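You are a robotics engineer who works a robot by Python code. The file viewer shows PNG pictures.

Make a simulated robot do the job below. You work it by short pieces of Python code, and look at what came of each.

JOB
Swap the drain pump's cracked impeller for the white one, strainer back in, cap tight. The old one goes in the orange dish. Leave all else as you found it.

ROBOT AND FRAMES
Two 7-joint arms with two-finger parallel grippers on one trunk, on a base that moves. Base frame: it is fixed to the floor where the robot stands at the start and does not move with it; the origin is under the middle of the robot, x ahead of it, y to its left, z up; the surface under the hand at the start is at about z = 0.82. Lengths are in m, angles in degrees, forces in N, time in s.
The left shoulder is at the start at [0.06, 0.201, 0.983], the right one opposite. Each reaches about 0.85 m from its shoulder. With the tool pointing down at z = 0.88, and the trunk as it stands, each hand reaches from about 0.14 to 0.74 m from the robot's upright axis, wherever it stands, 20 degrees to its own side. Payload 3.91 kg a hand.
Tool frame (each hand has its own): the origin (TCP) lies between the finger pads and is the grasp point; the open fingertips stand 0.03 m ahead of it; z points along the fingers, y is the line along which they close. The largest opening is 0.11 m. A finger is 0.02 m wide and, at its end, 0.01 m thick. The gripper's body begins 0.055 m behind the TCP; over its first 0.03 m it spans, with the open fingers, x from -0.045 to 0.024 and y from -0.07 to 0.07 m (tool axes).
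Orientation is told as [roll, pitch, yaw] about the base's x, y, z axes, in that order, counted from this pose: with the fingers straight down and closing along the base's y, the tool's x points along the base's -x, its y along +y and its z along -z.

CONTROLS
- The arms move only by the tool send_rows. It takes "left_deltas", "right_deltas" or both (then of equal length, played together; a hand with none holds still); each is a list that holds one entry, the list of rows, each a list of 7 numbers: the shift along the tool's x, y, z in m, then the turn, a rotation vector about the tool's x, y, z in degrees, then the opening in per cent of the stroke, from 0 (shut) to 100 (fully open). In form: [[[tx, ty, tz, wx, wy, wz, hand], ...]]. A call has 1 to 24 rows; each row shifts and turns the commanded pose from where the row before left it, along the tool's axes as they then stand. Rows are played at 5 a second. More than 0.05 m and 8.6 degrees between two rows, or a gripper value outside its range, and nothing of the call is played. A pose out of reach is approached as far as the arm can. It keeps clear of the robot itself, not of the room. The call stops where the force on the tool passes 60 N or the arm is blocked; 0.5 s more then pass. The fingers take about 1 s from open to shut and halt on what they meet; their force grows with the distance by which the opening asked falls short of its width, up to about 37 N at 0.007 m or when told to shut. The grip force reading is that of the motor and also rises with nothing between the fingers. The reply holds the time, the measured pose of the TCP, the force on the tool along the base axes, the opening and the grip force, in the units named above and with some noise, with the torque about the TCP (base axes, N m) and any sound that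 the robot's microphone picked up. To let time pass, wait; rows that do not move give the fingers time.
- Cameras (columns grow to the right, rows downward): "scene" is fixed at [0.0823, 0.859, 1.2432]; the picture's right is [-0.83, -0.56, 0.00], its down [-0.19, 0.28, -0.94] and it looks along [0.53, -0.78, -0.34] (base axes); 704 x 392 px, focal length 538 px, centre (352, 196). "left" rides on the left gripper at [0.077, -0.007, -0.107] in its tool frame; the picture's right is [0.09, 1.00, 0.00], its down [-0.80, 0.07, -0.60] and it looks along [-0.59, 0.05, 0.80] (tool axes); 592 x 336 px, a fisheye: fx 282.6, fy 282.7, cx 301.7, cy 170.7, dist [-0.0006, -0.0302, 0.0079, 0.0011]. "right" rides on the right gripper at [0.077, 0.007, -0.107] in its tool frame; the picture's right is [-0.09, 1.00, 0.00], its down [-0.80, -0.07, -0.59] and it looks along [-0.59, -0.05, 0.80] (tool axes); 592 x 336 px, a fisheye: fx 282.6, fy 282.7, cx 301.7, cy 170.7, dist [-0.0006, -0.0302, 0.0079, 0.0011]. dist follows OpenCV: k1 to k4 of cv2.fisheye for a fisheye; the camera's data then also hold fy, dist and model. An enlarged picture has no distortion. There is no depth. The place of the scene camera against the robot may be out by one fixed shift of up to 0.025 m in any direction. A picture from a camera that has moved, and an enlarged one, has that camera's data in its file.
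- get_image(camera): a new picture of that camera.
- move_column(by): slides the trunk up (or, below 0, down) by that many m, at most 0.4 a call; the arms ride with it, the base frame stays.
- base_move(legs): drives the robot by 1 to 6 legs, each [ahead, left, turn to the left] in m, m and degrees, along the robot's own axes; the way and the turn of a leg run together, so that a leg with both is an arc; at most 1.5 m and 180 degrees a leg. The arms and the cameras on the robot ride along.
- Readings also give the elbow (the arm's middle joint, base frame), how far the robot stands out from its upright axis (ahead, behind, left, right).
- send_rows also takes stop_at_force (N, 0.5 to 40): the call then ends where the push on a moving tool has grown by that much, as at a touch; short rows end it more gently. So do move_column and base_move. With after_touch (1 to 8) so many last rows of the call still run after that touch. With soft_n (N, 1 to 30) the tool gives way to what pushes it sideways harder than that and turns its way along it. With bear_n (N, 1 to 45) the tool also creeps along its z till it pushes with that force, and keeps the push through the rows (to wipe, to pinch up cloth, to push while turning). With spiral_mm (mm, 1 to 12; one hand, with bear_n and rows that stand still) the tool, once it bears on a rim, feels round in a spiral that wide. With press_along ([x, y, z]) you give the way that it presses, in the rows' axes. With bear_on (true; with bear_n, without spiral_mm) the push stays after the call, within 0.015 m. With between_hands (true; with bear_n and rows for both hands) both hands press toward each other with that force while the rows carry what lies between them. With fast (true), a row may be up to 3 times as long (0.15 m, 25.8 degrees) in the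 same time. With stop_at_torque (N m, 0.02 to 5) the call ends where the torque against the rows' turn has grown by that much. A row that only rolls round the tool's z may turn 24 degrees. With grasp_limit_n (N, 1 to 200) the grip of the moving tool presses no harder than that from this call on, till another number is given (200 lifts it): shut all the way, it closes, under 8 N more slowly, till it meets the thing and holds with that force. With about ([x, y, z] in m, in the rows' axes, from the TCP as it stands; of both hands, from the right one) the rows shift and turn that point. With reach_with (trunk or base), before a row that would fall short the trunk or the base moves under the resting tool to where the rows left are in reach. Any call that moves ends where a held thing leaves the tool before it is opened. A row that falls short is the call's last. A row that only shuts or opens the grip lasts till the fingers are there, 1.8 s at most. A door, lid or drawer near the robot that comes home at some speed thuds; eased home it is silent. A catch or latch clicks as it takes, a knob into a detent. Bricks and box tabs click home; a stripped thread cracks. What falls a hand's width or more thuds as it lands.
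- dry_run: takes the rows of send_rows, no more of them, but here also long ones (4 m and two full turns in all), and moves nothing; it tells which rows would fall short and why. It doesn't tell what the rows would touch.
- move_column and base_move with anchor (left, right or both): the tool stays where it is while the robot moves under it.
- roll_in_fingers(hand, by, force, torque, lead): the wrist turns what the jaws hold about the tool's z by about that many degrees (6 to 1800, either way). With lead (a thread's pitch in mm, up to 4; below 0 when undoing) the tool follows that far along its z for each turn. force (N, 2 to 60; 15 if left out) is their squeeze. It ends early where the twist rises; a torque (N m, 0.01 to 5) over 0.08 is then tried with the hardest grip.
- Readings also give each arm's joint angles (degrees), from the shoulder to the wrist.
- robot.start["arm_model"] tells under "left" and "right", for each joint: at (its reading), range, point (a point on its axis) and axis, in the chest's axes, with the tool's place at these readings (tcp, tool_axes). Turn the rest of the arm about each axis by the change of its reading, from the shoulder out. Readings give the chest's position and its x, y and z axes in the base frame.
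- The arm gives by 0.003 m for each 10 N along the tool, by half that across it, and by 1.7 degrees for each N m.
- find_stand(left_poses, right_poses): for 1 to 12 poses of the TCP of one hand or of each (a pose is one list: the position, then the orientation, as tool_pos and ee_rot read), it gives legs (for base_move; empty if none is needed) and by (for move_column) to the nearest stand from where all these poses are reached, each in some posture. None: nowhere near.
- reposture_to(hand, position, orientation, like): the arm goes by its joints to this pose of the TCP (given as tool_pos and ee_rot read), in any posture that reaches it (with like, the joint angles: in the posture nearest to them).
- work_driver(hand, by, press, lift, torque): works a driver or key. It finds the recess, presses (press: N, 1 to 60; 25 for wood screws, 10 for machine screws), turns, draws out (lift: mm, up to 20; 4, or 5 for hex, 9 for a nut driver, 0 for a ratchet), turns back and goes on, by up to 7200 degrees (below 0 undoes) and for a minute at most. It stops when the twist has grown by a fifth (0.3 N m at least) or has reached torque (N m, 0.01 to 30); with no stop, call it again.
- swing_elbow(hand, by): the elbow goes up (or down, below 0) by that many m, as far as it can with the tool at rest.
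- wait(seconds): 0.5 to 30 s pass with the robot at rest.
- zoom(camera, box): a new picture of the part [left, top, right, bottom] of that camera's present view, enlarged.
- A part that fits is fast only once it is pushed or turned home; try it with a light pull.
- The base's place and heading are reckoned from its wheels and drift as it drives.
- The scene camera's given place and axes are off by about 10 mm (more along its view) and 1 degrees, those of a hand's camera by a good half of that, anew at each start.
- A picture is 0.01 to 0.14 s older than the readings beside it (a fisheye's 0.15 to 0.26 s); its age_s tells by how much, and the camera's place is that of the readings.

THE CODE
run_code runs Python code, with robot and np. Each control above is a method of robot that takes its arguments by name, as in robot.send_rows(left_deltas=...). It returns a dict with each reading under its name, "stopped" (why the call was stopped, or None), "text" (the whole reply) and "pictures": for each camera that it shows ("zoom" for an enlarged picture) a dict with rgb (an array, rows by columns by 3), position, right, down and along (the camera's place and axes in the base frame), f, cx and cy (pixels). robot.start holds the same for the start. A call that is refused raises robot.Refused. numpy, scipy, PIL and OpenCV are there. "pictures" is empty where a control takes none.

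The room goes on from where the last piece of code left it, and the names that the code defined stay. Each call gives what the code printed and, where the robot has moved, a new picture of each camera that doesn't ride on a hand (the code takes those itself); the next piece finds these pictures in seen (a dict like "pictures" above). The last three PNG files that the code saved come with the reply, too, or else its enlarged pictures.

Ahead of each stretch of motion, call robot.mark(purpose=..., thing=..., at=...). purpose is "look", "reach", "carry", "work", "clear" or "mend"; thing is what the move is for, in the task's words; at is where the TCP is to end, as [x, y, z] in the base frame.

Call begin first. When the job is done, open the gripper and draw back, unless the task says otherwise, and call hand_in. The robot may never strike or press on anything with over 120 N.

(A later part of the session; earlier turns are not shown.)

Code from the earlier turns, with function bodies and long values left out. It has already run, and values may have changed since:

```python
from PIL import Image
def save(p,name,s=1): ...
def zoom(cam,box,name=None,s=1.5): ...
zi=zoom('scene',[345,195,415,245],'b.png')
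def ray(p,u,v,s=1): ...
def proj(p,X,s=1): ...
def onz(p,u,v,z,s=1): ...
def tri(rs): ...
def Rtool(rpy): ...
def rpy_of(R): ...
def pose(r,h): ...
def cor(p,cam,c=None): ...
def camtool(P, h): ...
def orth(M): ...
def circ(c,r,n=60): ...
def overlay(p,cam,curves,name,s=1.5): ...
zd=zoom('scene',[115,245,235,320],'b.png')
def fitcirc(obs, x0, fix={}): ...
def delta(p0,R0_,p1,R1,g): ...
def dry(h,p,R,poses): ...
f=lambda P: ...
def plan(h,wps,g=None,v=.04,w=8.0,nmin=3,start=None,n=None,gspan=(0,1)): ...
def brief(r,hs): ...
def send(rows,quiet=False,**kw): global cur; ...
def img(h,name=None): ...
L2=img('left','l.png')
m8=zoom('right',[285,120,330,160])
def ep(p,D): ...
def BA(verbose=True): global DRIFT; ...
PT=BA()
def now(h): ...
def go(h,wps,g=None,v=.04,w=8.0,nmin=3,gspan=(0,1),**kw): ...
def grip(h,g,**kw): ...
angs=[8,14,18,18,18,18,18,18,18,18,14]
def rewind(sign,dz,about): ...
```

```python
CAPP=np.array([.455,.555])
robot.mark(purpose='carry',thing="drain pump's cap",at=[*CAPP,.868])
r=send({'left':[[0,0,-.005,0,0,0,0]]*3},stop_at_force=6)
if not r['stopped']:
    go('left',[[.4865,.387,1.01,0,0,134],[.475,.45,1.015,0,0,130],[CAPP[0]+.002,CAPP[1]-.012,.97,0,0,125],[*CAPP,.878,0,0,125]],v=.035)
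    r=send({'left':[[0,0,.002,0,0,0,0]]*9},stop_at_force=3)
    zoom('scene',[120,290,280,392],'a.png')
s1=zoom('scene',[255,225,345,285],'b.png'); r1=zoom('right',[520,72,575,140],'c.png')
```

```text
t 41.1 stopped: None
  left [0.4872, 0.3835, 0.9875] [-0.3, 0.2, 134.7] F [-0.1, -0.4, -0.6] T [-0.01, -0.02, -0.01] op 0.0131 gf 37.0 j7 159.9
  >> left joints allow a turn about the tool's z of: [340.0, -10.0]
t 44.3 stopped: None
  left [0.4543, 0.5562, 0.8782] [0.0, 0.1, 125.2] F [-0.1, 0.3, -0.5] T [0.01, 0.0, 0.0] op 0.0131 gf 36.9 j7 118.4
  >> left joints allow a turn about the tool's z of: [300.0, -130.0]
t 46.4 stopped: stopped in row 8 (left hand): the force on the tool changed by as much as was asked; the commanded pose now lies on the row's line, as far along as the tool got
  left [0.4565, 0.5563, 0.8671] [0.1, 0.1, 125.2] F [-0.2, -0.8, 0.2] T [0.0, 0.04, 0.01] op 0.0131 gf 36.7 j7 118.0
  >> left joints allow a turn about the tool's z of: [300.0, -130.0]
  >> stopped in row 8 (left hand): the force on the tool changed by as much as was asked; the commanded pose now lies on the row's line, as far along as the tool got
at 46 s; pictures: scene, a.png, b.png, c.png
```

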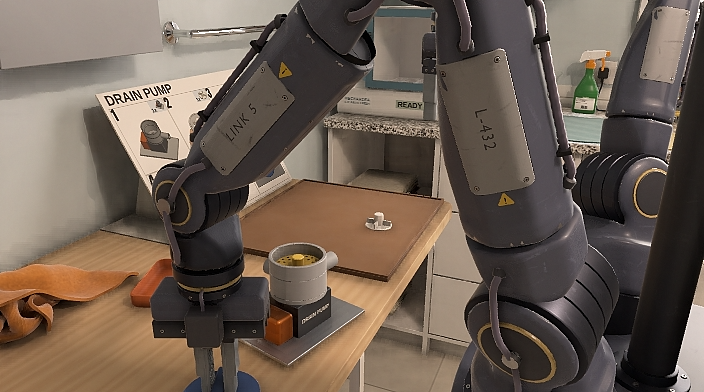

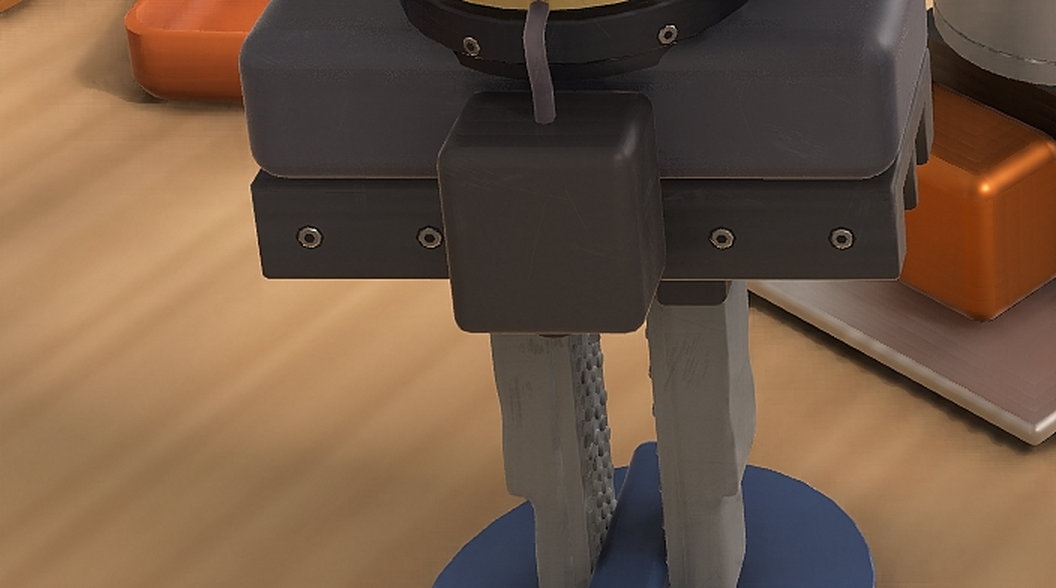

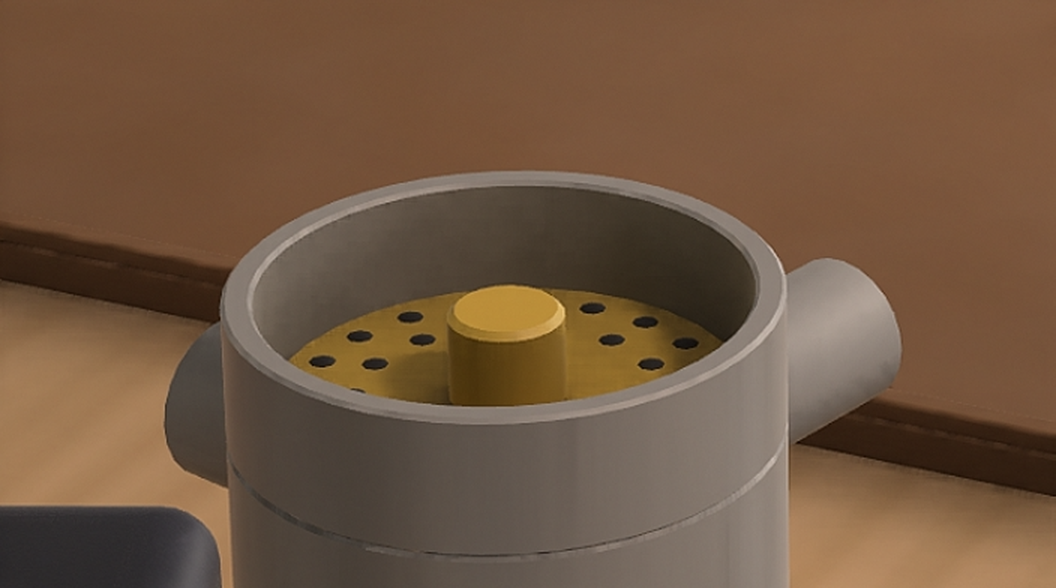

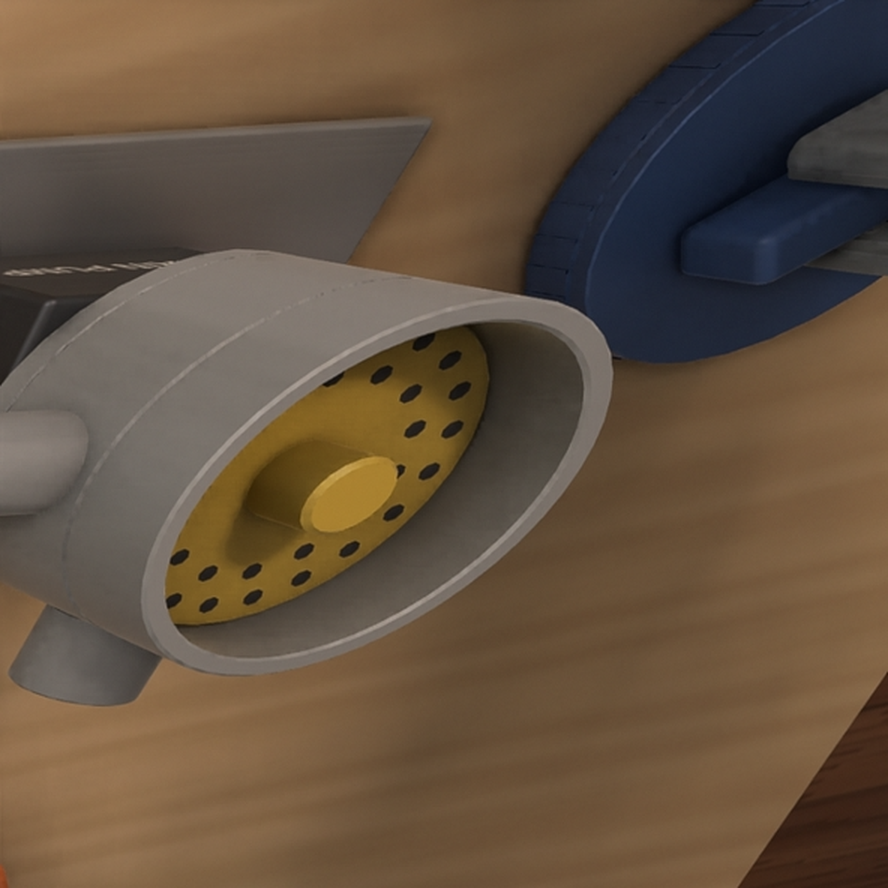

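```python
CAPSET=now('left'); print(CAPSET)
print('knob top',tri([ray(cor(s1,'scene'),506,309,1.5),ray(cor(r1,'right'),355,494,1.5)]))
rimobs=[('scene',s1,1.5,[(247,300),(290,240),(400,194),(505,183),(620,194),(720,235),(760,290),(730,345),(640,391),(505,407),(380,395),(280,352)]),
('right',r1,1.5,[(164,580),(185,505),(260,428),(360,360),(450,325),(520,322),(580,355),(585,420),(530,510),(420,603),(300,650),(230,657),(180,630)])]
print('rim inner',fitcirc(rimobs,[.486,.385,.928,.034]))
print('disc',fitcirc([('scene',s1,1.5,[(290,357),(340,320),(420,296),(600,293),(680,315),(722,342)]),('right',r1,1.5,[(488,370),(475,440),(410,515),(330,575),(250,612),(195,625)])],[.486,.385,.908,.033],{0:.4858,1:.3842}))
print('knob',fitcirc([('scene',s1,1.5,[(446,316),(566,313),(506,342)])],[.486,.385,.92,.008],{2:.921}))
```

```text
[  0.4563   0.5541   0.8661   0.0544   0.0565 125.1801]
knob top (array([0.485 , 0.3855, 0.9246]), [0.0003, 0.0003])
rim inner (array([0.4854, 0.3851, 0.9272, 0.0341]), 0.5768317981820188)
disc (array([0.4858, 0.3842, 0.9115, 0.0328]), 0.8112932850208743)
knob (array([0.4889, 0.3812, 0.921 , 0.0081]), 8.136574330657297e-15)
at 46 s; pictures: none, as the robot has not moved
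```

```python
robot.mark(purpose='clear',thing="drain pump's cap",at=[*CAPP,.92])
grip('left',25)
PX,PY=.4856,.3847
robot.mark(purpose='reach',thing="strainer",at=[PX,PY,.942])
go('left',[[.456,.554,.915,0,0,125],[.462,.52,.975,0,0,125],[.48,.42,.99,0,0,125],[PX,PY,.972,0,0,125]],v=.035)
```

```text
t 47.3 stopped: None
  left [0.4564, 0.5564, 0.8667] [0.1, 0.1, 125.2] F [0.3, 0.3, 0.4] T [0.03, -0.03, -0.01] op 0.0277 gf 0.0 j7 118.0
  >> left_mean force: [-0.05, 0.01, -0.19]
  >> right_mean force: [-0.25, 0.0, 0.13]
  >> left joints allow a turn about the tool's z of: [300.0, -130.0]
t 50.5 stopped: None
  left [0.4821, 0.3866, 0.9727] [0.1, 0.1, 125.2] F [0.2, -0.9, -0.1] T [0.0, 0.02, 0.0] op 0.0277 gf 0.0 j7 150.2
  >> left joints allow a turn about the tool's z of: [330.0, -20.0]
at 51 s; pictures: scene
```

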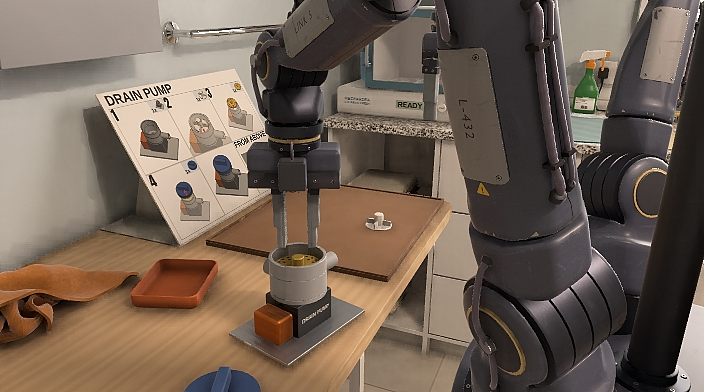

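```python
k1=zoom('left',[235,60,385,200]); p,R=camtool(k1,'left'); print(p,rpy_of(R))
overlay(k1,'left',[circ([p[0],p[1],.927],.0341),circ([p[0],p[1],.9246],.0072,30)],'a.png')
zoom('scene',[255,205,345,285],'b.png');
```

```text
[0.4837 0.3864 0.9721] [  0.0625   0.0627 125.2002]
at 51 s; pictures: a.png, b.png
```

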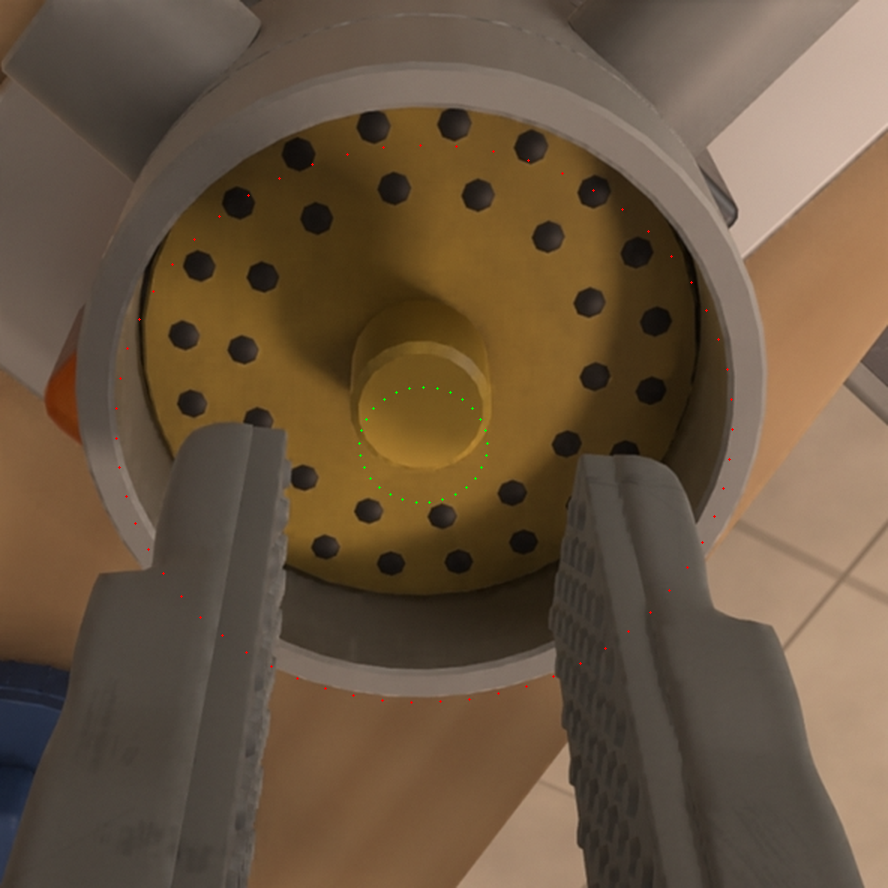

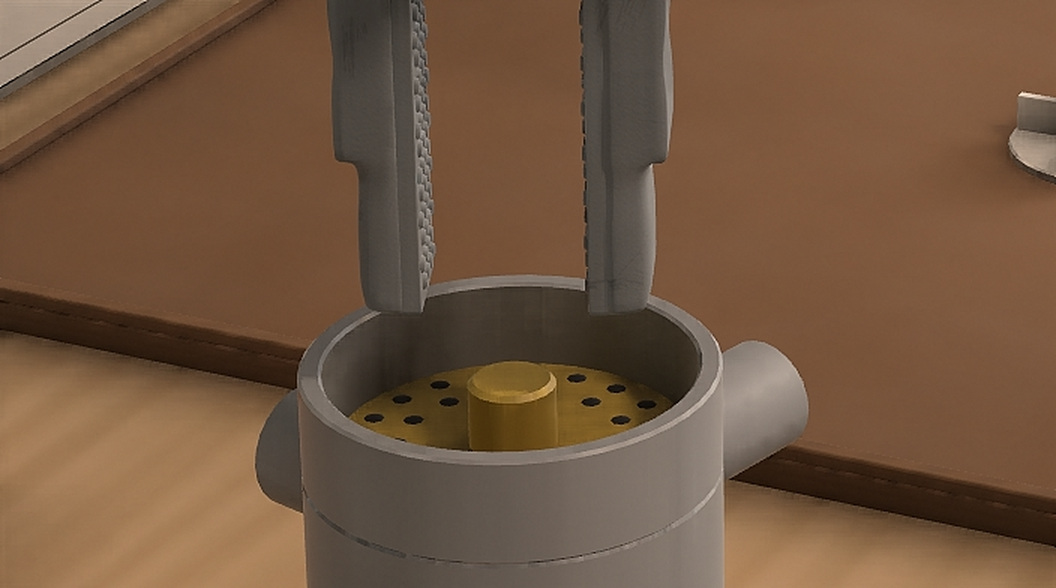

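```python
rin=[(109,400),(120,310),(175,212),(260,143),(350,113),(430,107),(520,120),(610,168),(690,255),(728,350),(724,450),(700,520),(540,645),(470,664),(400,668),(300,648),(140,510)]
rout=[(77,390),(90,290),(150,185),(255,102),(350,69),(430,62),(530,77),(640,137),(720,225),(765,350),(758,460),(720,550),(550,673),(420,697),(290,675),(110,520)]
print(fitcirc([('left',k1,1.5,rin)],[.486,.385,.927,.034],{2:.927}), fitcirc([('left',k1,1.5,rout)],[.486,.385,.927,.034],{2:.926}))
print('knob',onz(cor(k1,'left'),421,412,.9246,1.5)-p)
dsc=[(143,320),(150,380),(168,450),(300,572),(360,590),(430,595),(500,584),(545,565),(680,425),(696,350),(690,280)]
for z in (.908,.910,.912): print(fitcirc([('left',k1,1.5,dsc)],[.486,.385,.91,.034],{2:z}))
q=cor(zoom('right',[520,72,590,140],'c.png'),'right')
print(proj(q,p+np.array([[a*.0097,b*.0145,.0295] for a in(1,-1) for b in (1,-1)])@R.T,1.5))
```

```text
(array([0.4869, 0.3834, 0.927 , 0.0336]), 0.3334857961340918) (array([0.4862, 0.3838, 0.926 , 0.0379]), 0.2412617961367605)
knob [ 0.0029 -0.003  -0.0475]
(array([0.4856, 0.3848, 0.908 , 0.0331]), 0.18005441656701981)
(array([0.4862, 0.3841, 0.91  , 0.0327]), 0.17797518079336166)
(array([0.4868, 0.3834, 0.912 , 0.0323]), 0.17589594501970646)
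[[284.3008 506.4522]
 [294.0814 586.5217]
 [380.1431 455.741 ]
 [385.4807 540.6367]]
at 51 s; pictures: c.png
```

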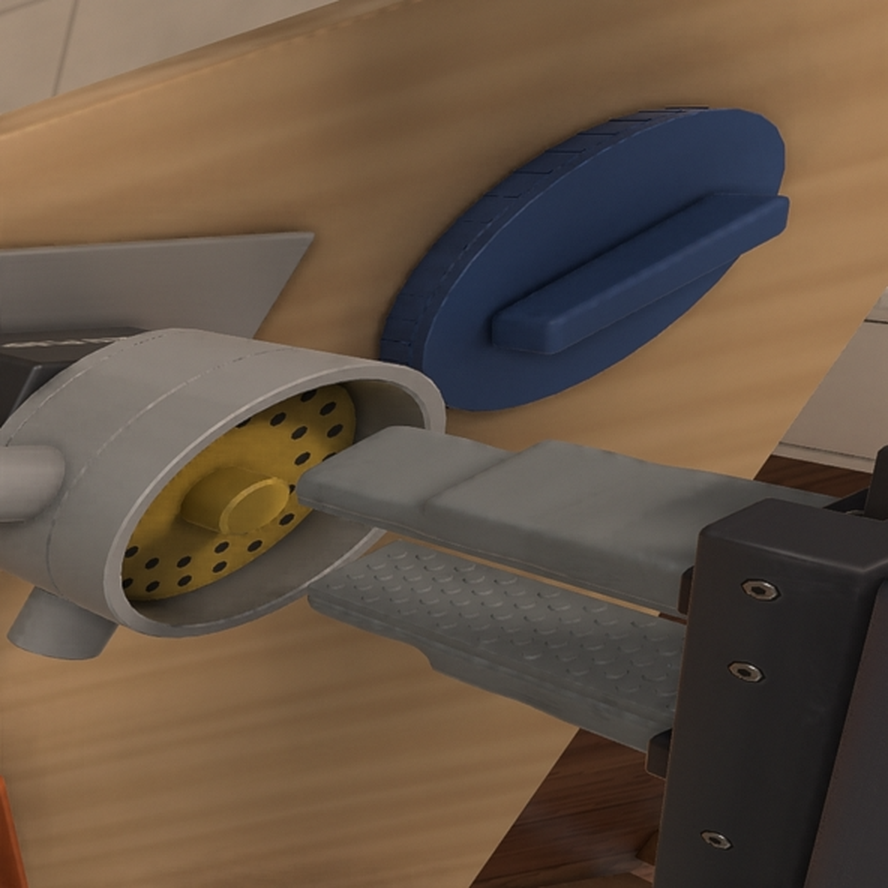

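```python
def rel(h,ds,g=None,v=.04,w=8.0,nmin=3,gspan=(0,1),**kw):
    s=now(h); wps=[s+np.r_[d[:3],0,0,(d[3] if len(d)>3 else 0)] for d in ds]
    return send({h:plan(h,wps,g,v,w,nmin,start=s,gspan=gspan)},**kw)
rel('left',[[.0028,-.0028,-.012],[.0028,-.0028,-.0295]],v=.012)
grip('left',0,grasp_limit_n=20)
STRP=np.array([.565,.545])
robot.mark(purpose='carry',thing="strainer",at=[*STRP,.856])
print(now('left'))
k2=zoom('left',[235,60,385,200],'a.png')
r=send({'left':[[0,0,-.005,0,0,0,0]]*4},stop_at_force=6)
k3=zoom('left',[235,60,385,200],'b.png')
zoom('scene',[255,205,345,285],'c.png');
```

```text
t 52.0 stopped: None
  left [0.4857, 0.3839, 0.9433] [0.1, 0.1, 125.2] F [-0.1, -0.1, -0.4] T [-0.04, -0.01, 0.01] op 0.0277 gf 0.0 j7 150.7
  >> left joints allow a turn about the tool's z of: [360.0, -20.0]
t 53.1 stopped: None
  left [0.487, 0.3836, 0.9422] [-0.2, 0.0, 125.2] F [0.8, 0.1, 0.1] T [0.0, 0.02, 0.0] op 0.0143 gf 18.4 j7 151.2
  >> left_mean force: [0.11, 0.0, -0.25]
  >> right_mean force: [0.09, 0.05, 0.02]
  >> left joints allow a turn about the tool's z of: [360.0, -20.0]
[  0.4875   0.384    0.9426  -0.1927  -0.0944 125.2463]
t 54.4 stopped: None
  left [0.4866, 0.3846, 0.9634] [-0.2, 0.0, 125.2] F [0.6, 0.0, -1.0] T [-0.04, 0.0, 0.01] op 0.0143 gf 18.5 j7 150.9
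  >> left joints allow a turn about the tool's z of: [330.0, -20.0]
at 54 s; pictures: scene, a.png, b.png, c.png
```

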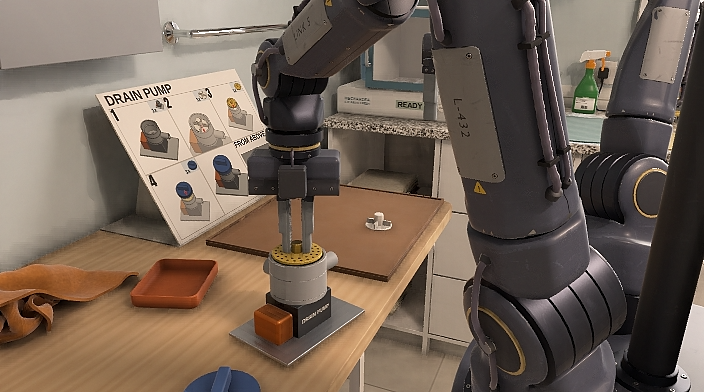

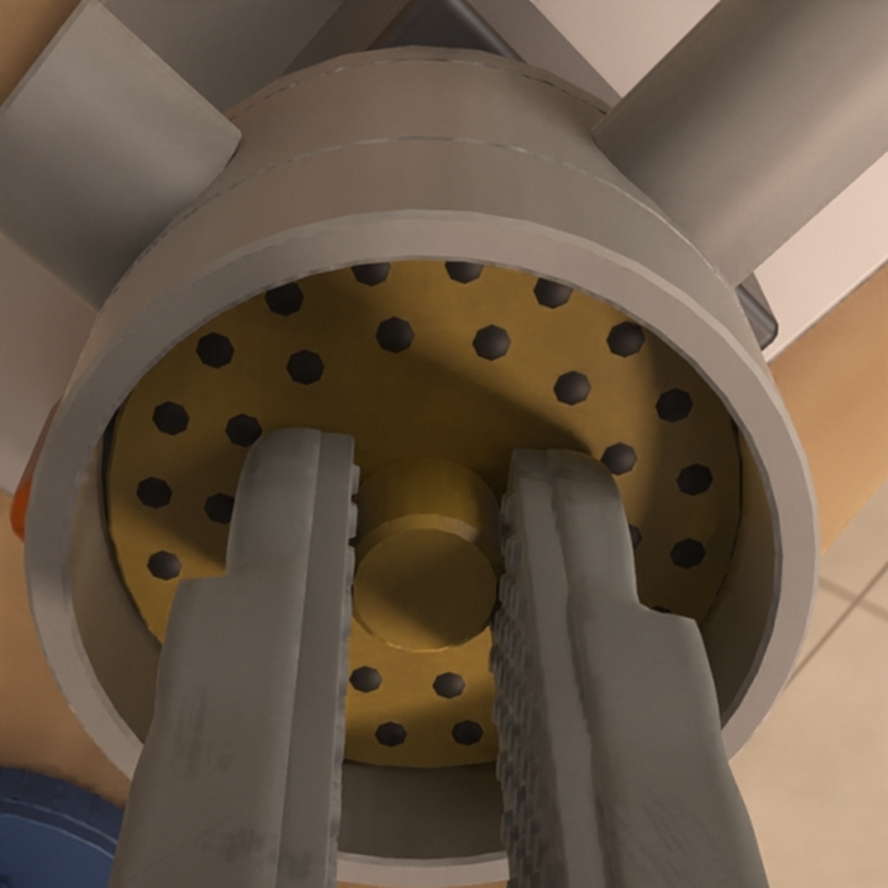

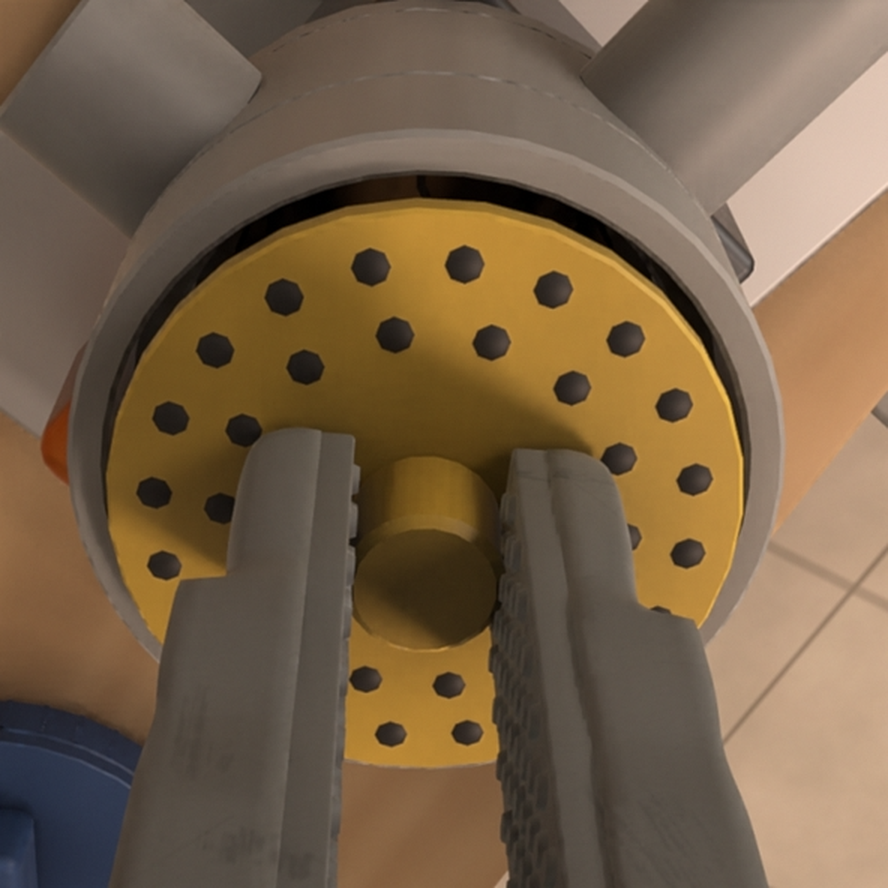

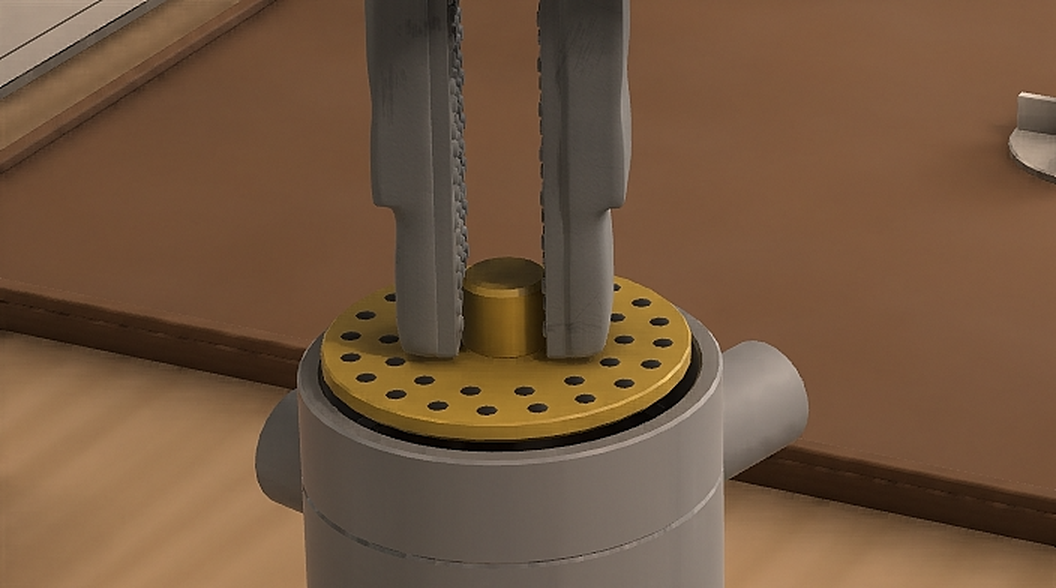

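```python
go('left',[[.488,.387,.985,0,0,125],[.52,.45,.99,0,0,125],[STRP[0]-.006,STRP[1]-.012,.94,0,0,125],[*STRP,.865,0,0,125]],v=.035)
r=send({'left':[[0,0,.002,0,0,0,0]]*9},stop_at_force=3)
STRSET=now('left');print(STRSET)
if r['stopped']:
    robot.mark(purpose='clear',thing="strainer",at=[*STRP,.90])
    grip('left',22)
    k4=zoom('left',[235,60,385,200],'a.png')
    s2=zoom('scene',[255,225,345,285],'b.png'); r2=zoom('right',[520,72,575,140],'c.png')
    robot.mark(purpose='reach',thing="cracked impeller",at=[PX,PY,.922])
    go('left',[[*STRP,.905,0,0,125],[.55,.515,.97,0,0,125],[.505,.42,.988,0,0,125],[.4862,.3842,.972,0,0,125]],v=.035)
```

```text
t 56.8 stopped: None
  left [0.5674, 0.5453, 0.8652] [0.1, 0.0, 124.8] F [-0.3, 0.1, -0.2] T [-0.04, 0.01, -0.02] op 0.0143 gf 18.3 j7 118.9
  >> left joints allow a turn about the tool's z of: [320.0, -110.0]
t 58.8 stopped: stopped in row 7 (left hand): the force on the tool changed by as much as was asked; the commanded pose now lies on the row's line, as far along as the tool got
  left [0.5664, 0.5441, 0.8539] [0.2, 0.0, 124.8] F [-0.7, -0.4, 0.5] T [-0.02, 0.02, -0.01] op 0.0143 gf 17.6 j7 119.0
  >> left joints allow a turn about the tool's z of: [320.0, -110.0]
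  >> stopped in row 7 (left hand): the force on the tool changed by as much as was asked; the commanded pose now lies on the row's line, as far along as the tool got
[  0.5662   0.5433   0.8543   0.1715  -0.0344 124.7373]
t 59.6 stopped: None
  left [0.5671, 0.5462, 0.8547] [0.2, 0.0, 124.8] F [-0.2, -0.7, 0.0] T [0.01, 0.01, -0.02] op 0.0243 gf 0.1 j7 118.8
  >> left_mean force: [0.03, -0.3, 0.01]
  >> right_mean force: [0.21, 0.17, 0.07]
  >> left joints allow a turn about the tool's z of: [320.0, -110.0]
t 62.1 stopped: None
  left [0.4824, 0.3835, 0.9714] [-0.2, 0.0, 125.1] F [0.1, -0.8, 0.2] T [0.0, -0.01, 0.03] op 0.0243 gf 0.1 j7 150.6
  >> left joints allow a turn about the tool's z of: [330.0, -20.0]
at 62 s; pictures: scene, a.png, b.png, c.png
```

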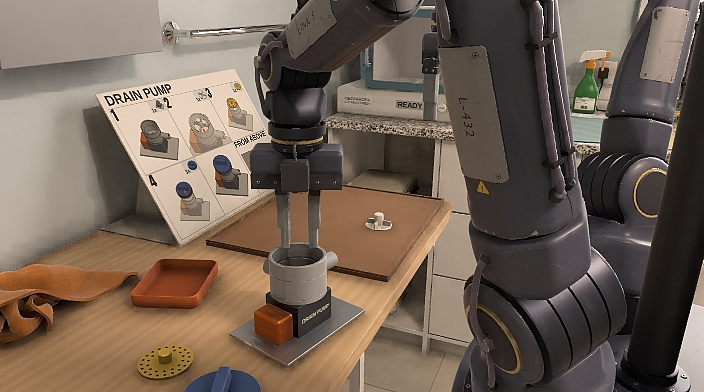

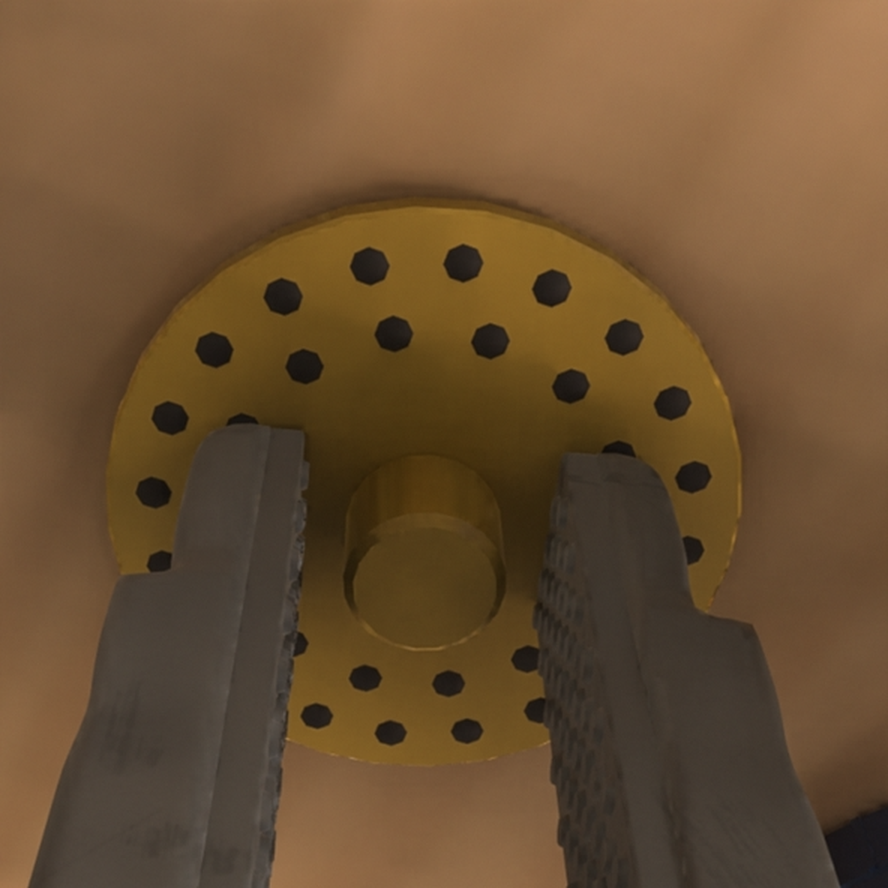

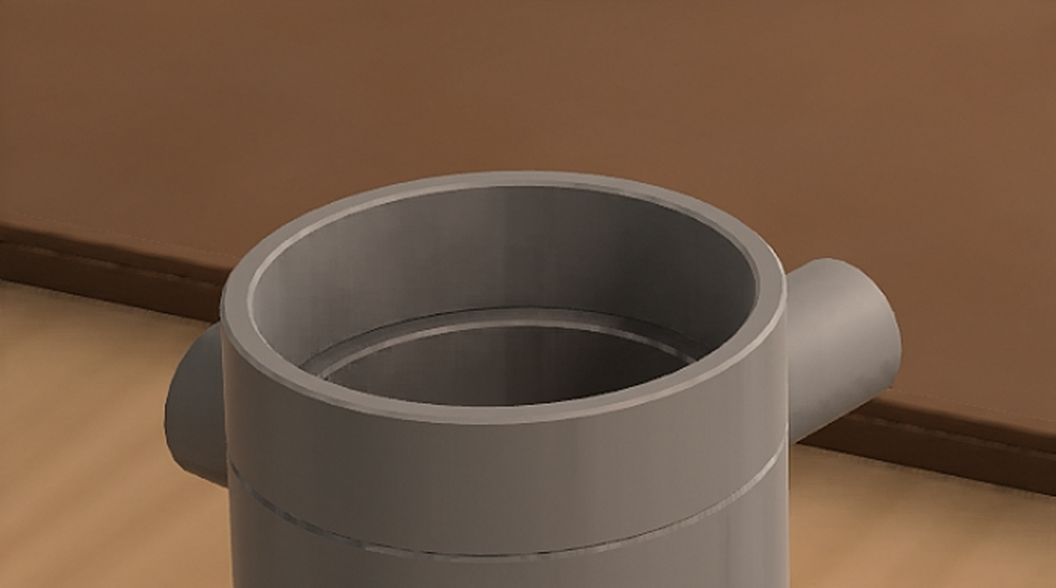

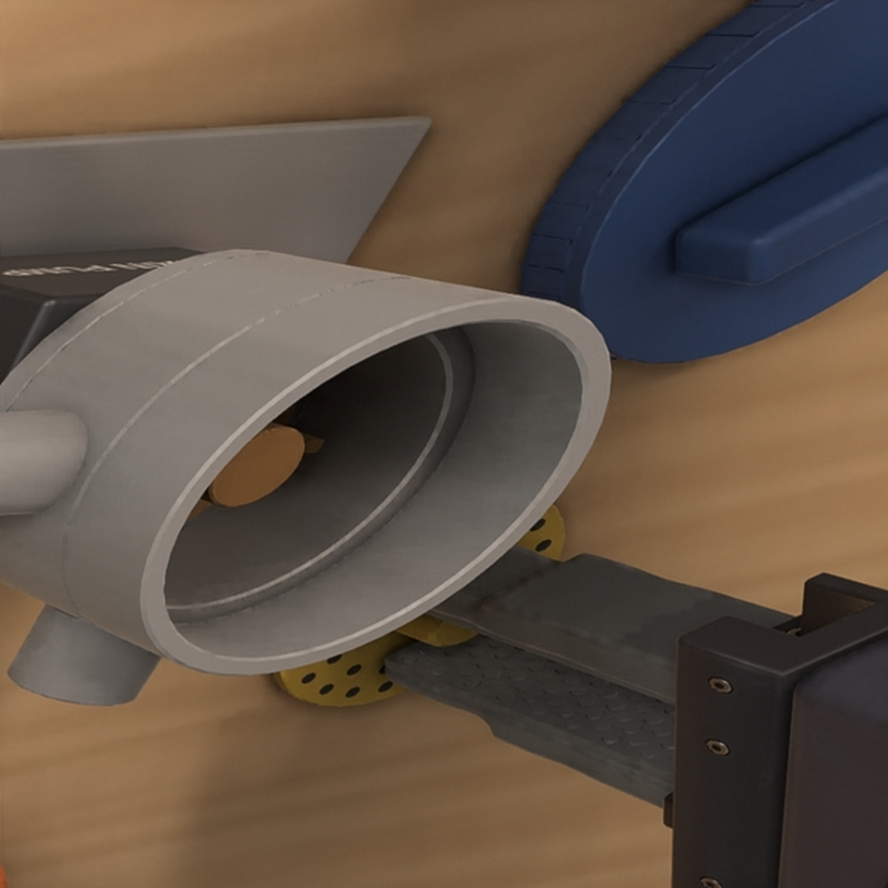

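```python
o1=zoom('left',[235,60,385,200]); p,R=camtool(o1,'left'); print(p,rpy_of(R))
overlay(o1,'left',[circ([p[0],p[1],.927],.0336)],'a.png')
o2=zoom('left',[265,75,355,160],'b.png')
```

```text
[0.4834 0.3828 0.9715] [ -0.1227  -0.0357 125.101 ]
at 62 s; pictures: a.png, b.png
```

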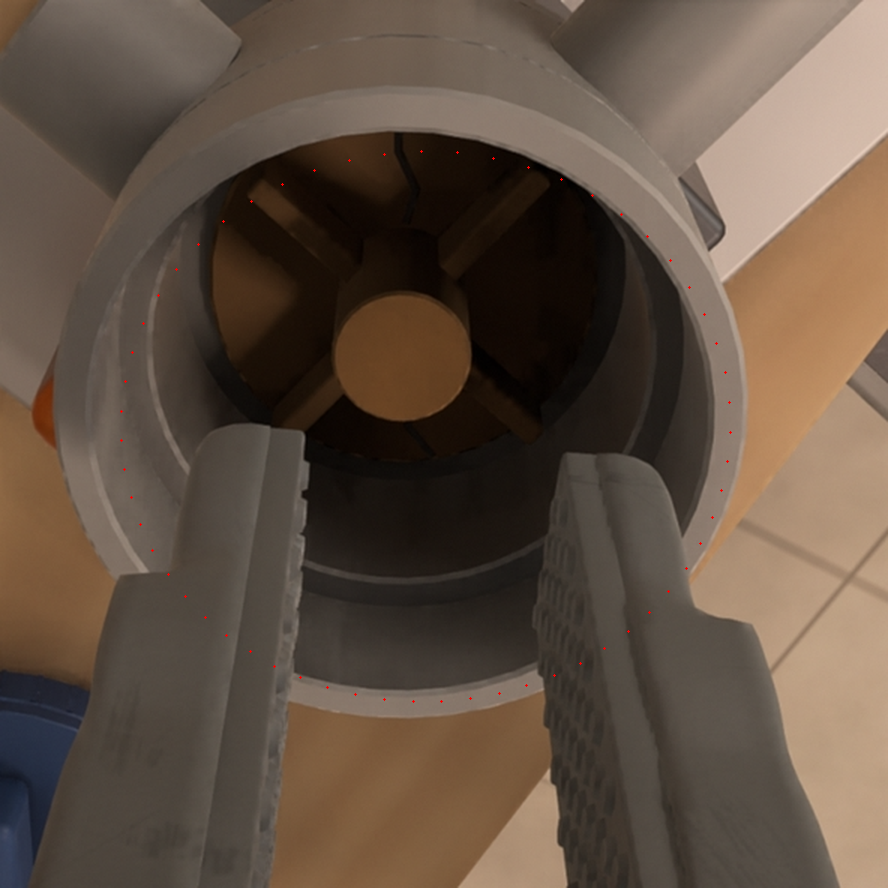

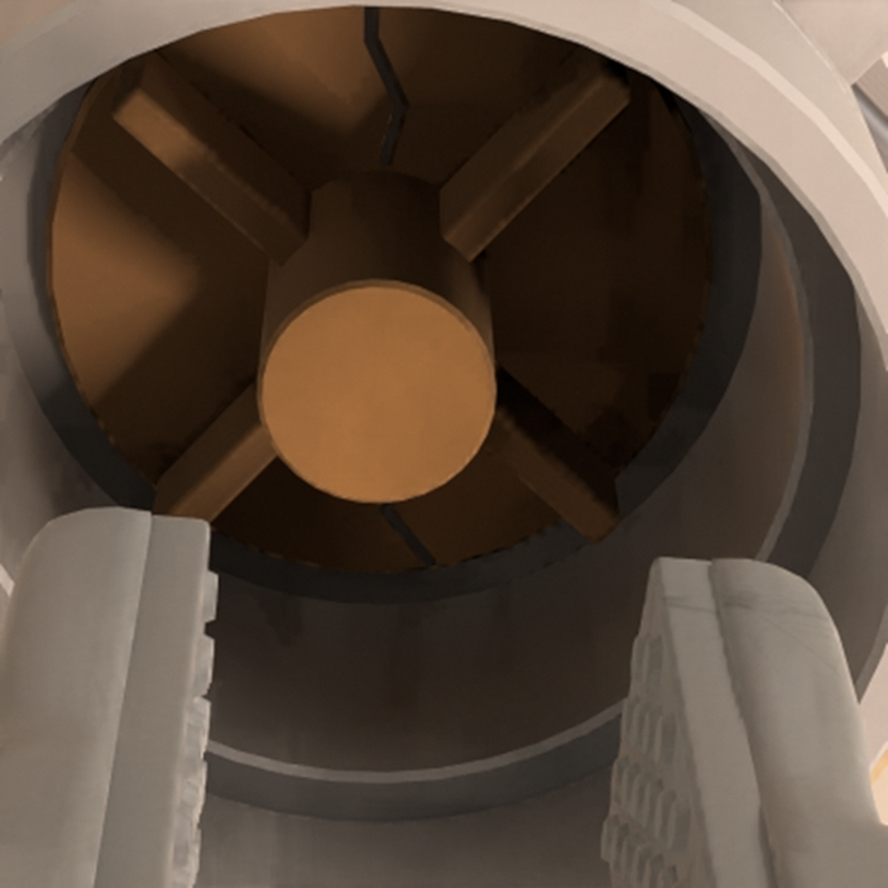

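```python
rin=[(90,420),(100,335),(150,242),(240,168),(330,138),(410,131),(500,143),(590,189),(670,277),(708,372),(706,470),(682,535),(540,664),(470,685),(400,690),(300,675),(143,571)]
c,e=fitcirc([('left',o1,1.5,rin)],[.486,.385,.927,.034],{2:.9265});print(c,e,c[:2]-p[:2])
hub=[(261,390),(290,320),(375,286),(460,312),(496,385),(470,462),(380,503),(295,472)]
for z in (.902,.904,.906): 
    h_,e=fitcirc([('left',o2,1.5,hub)],[.486,.385,z,.008],{2:z});print(h_,e,h_[:2]-p[:2])
for z in (.902,.904,.906): print(onz(cor(r2,'right'),258,466,z,1.5))
q=cor(o2,'left')
V=[onz(q,u,v,.890,1.5) for u,v in ((126,103),(607,533),(620,88),(180,520))]
print(V,np.degrees(np.arctan2(*(V[0]-V[1])[1::-1])),np.degrees(np.arctan2(*(V[2]-V[3])[1::-1])))
print('ledge',fitcirc([('left',o1,1.5,[(153,330),(158,400),(190,470),(310,562),(410,577),(530,541),(630,445),(650,360),(640,280)])],[.486,.385,.907,.03],{2:.9065}))
q=cor(zi,'scene'); T=PT['imp']
for dz in (0,.014,.015,.016,.024,.026,.028): print(dz,proj(q,T-[0,0,dz],1.5))
q=cor(m8,'right')
V=[onz(q,u-592,v,T[2]-.015) for u,v in ((851,205),(932,424),(768,353),(1019,282))]
print(V,np.degrees(np.arctan2(*(V[1]-V[0])[1::-1])),np.degrees(np.arctan2(*(V[3]-V[2])[1::-1])),np.mean(V,0))
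```

```text
[0.4865 0.3834 0.9265 0.0341] 0.19332777124263686 [0.003  0.0007]
[0.4859 0.384  0.902  0.0085] 0.085455746565706 [0.0025 0.0012]
[0.4865 0.3833 0.904  0.0084] 0.08449821617036692 [0.0031 0.0005]
[0.4871 0.3826 0.906  0.0083] 0.08354068577503258 [ 0.0036 -0.0002]
[0.4861 0.3879 0.902 ]
[0.4852 0.3856 0.904 ]
[0.4844 0.3834 0.906 ]
[array([0.511 , 0.3826, 0.89  ]), array([0.4613, 0.3853, 0.89  ]), array([0.4846, 0.3589, 0.89  ]), array([0.4878, 0.4063, 0.89  ])] -3.0888550334645095 -93.89069898941796
ledge (array([0.4867, 0.3833, 0.9065, 0.0301]), 0.22051058937970733)
0 [[516.6008 221.9694]]
0.014 [[513.9224 300.2435]]
0.015 [[513.7321 305.8072]]
0.016 [[513.5418 311.3674]]
0.024 [[512.0242 355.7187]]
0.026 [[511.646  366.7706]]
0.028 [[511.2683 377.8083]]
[array([0.5481, 0.036 , 0.8386]), array([0.5967, 0.0468, 0.8386]), array([0.5776, 0.0172, 0.8386]), array([0.5671, 0.0654, 0.8386])] 12.52180302279691 102.1942986650955 [0.5724 0.0413 0.8386]
at 62 s; pictures: none, as the robot has not moved
```

```python
rel('left',[[.0031,.0005,-.012],[.0031,.0005,-.0512]],v=.015)
grip('left',0,grasp_limit_n=200)
OLDG=now('left');print(OLDG)
o3=zoom('left',[235,60,385,200],'a.png')
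before=zoom('scene',[220,190,380,375])
robot.mark(purpose='work',thing="cracked impeller",at=[PX,PY,.94])
r=send({'left':[[0,0,-.002,0,0,0,0]]*4},stop_at_force=12)
after=zoom('scene',[220,190,380,375])
Image.fromarray(np.hstack([before['rgb'][:,170:530],after['rgb'][:,170:530]])).resize((1296,705)).save('b.png')
o4=zoom('left',[235,60,385,200],'c.png')
```

```text
t 63.4 stopped: None
  left [0.4863, 0.3842, 0.9228] [-0.2, 0.1, 125.0] F [-1.8, -1.0, 4.9] T [-0.05, 0.08, 0.02] op 0.0243 gf 0.1 j7 150.3
  >> left joints allow a turn about the tool's z of: [360.0, -100.0]
t 64.0 stopped: None
  left [0.4867, 0.3844, 0.923] [0.1, 0.2, 125.1] F [-2.4, 0.3, 7.7] T [-0.04, 0.07, 0.04] op 0.0183 gf 36.8 j7 150.1
  >> left_mean force: [-1.43, -0.89, 7.78]
  >> right_mean force: [0.19, 0.22, 0.14]
  >> left joints allow a turn about the tool's z of: [360.0, -100.0]
[  0.4873   0.3838   0.9241   0.0151   0.0927 124.9708]
t 65.3 stopped: None
  left [0.4855, 0.3838, 0.9284] [0.1, 0.1, 125.1] F [-0.7, -0.3, 0.6] T [-0.02, 0.0, 0.0] op 0.0183 gf 37.0 j7 150.2
  >> left joints allow a turn about the tool's z of: [360.0, -20.0]
at 65 s; pictures: scene, a.png, b.png, c.png
```

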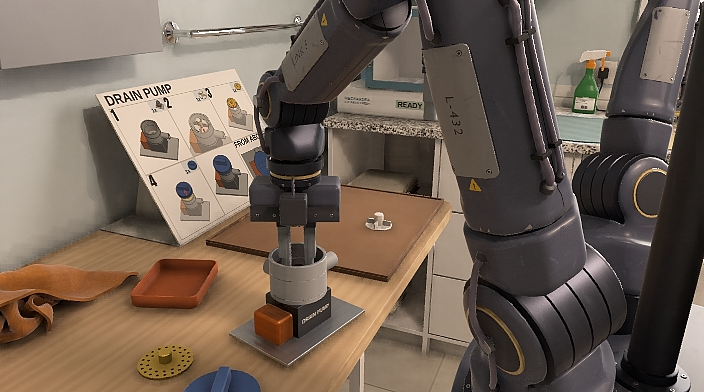

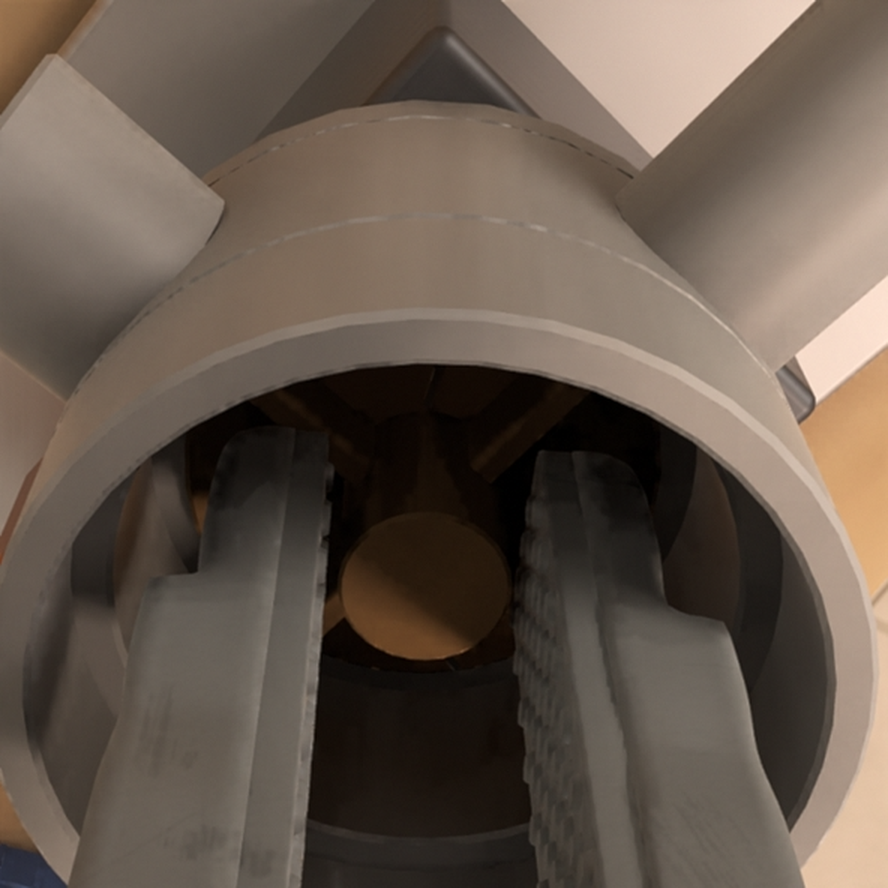

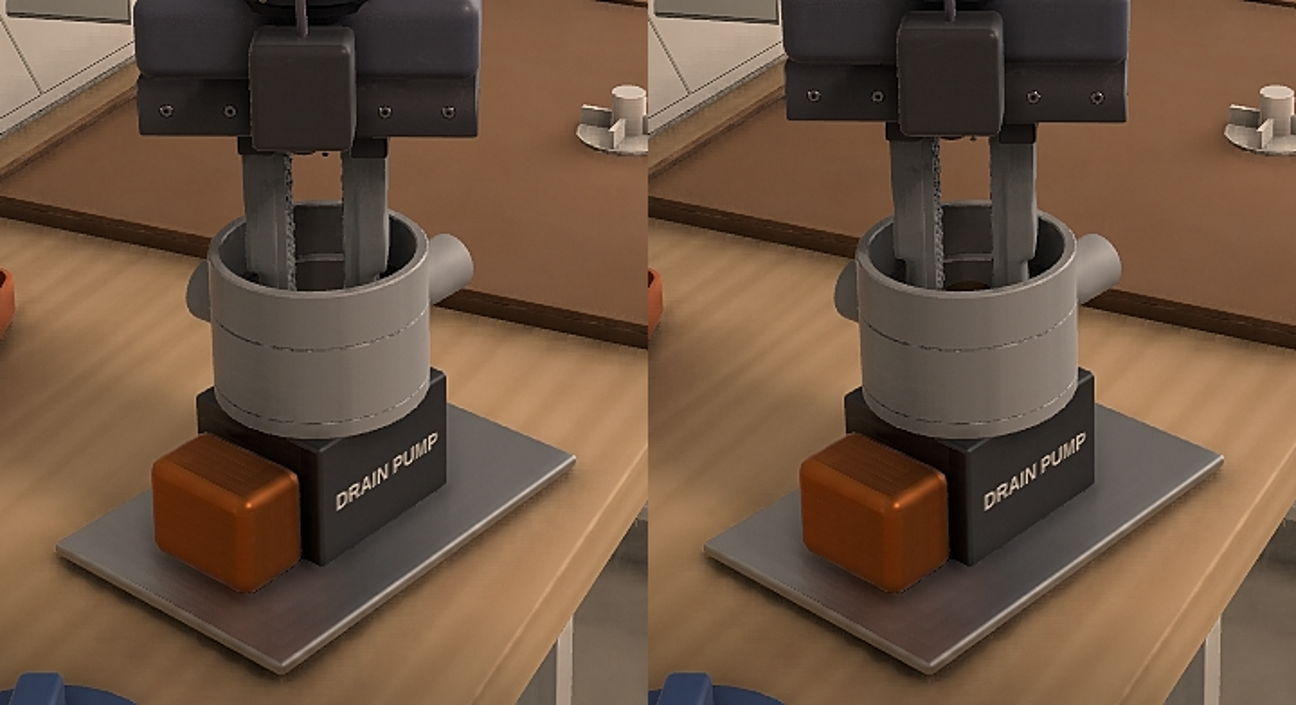

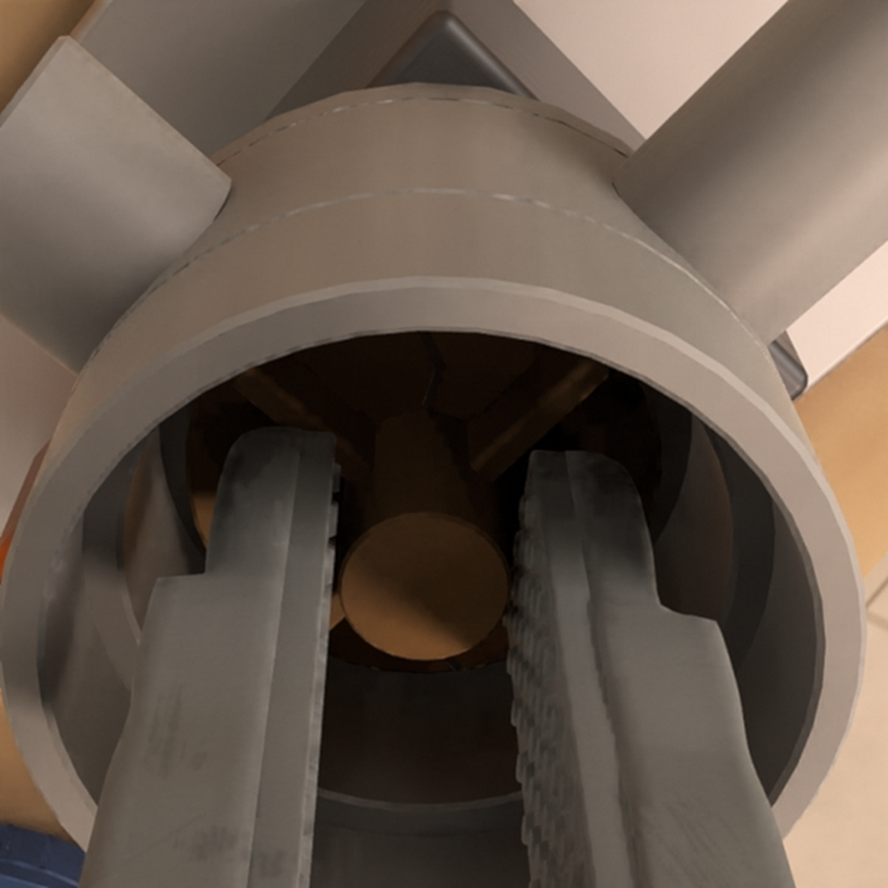

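```python
q=cor(L2,'left'); D4=[onz(q,u,v,.843,2) for u,v in ((897,75),(1035,35),(1058,203),(945,252))]; print(D4,np.mean(D4,0))
q=cor(zd,'scene'); D4b=[onz(q,u,v,.843,1.5) for u,v in ((850,122),(690,405),(180,392),(415,110))]; print(np.mean(D4b,0))
DISH=(np.mean(D4,0)+np.mean(D4b,0))/2
def both(wl,wr,gl=None,gr=None,v=.035,gsl=(0,1),gsr=(0,1),dry_only=False,**kw):
    sl,sr=now('left'),now('right')
    n=max(len(plan('left',wl,gl,v,start=sl)),len(plan('right',wr,gr,v,start=sr)))
    rows={'left':plan('left',wl,gl,v,start=sl,n=n,gspan=gsl),'right':plan('right',wr,gr,v,start=sr,n=n,gspan=gsr)}
    t=robot.dry_run(left_deltas=[rows['left'][:24]],right_deltas=[rows['right'][:24]])['text']; print(n,t)
    if dry_only or 'every row' not in t: return None
    return send(rows,**kw)
IMP=np.array([.5712,.0412])
robot.mark(purpose='carry',thing="cracked impeller",at=[DISH[0],DISH[1],.866])
r=both([[.4862,.3838,.96,0,0,125],[.4862,.3838,.992,0,0,125],[.56,.395,1.0,0,0,125],[DISH[0]-.02,DISH[1]-.003,.95,0,0,125],[DISH[0],DISH[1],.88,0,0,125]],
       [[IMP[0]-.02,IMP[1],.98,0,0,45],[*IMP,.905,0,0,57.4]],gr=32,v=.028)
if r and not r['stopped']:
    r=send({'left':[[0,0,.002,0,0,0,0]]*11},stop_at_force=3)
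    img('left','l.png'); zoom('scene',[115,225,235,320],'a.png')
```

```text
[array([0.6226, 0.4459, 0.843 ]), array([0.7109, 0.4948, 0.843 ]), array([0.7674, 0.3977, 0.843 ]), array([0.6845, 0.3496, 0.843 ])] [0.6963 0.422  0.843 ]
[0.6971 0.4216 0.843 ]
15 every row is in reach
t 69.5 stopped: None
  left [0.6943, 0.4229, 0.8827] [0.1, 0.1, 125.1] F [-0.3, -0.1, 0.1] T [-0.03, 0.01, 0.02] op 0.0183 gf 37.1 j7 132.6
  right [0.5718, 0.0418, 0.9057] [0.3, 0.1, 57.3] F [-0.2, -0.6, 0.1] T [0.01, -0.02, -0.01] op 0.0352 gf 0.1 j7 -44.4
  >> left joints allow a turn about the tool's z of: [330.0, -70.0]
  >> right joints allow a turn about the tool's z of: [270.0, -140.0]
t 71.7 stopped: stopped in row 9 (left hand): the force on the tool changed by as much as was asked; the commanded pose now lies on the row's line, as far along as the tool got
  left [0.6954, 0.4253, 0.8681] [0.1, 0.1, 125.1] F [-0.6, -1.0, -0.9] T [0.01, 0.0, 0.01] op 0.0183 gf 37.0 j7 132.4
  >> left joints allow a turn about the tool's z of: [330.0, -70.0]
  >> stopped in row 9 (left hand): the force on the tool changed by as much as was asked; the commanded pose now lies on the row's line, as far along as the tool got
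at 72 s; pictures: scene, l.png, a.png
```

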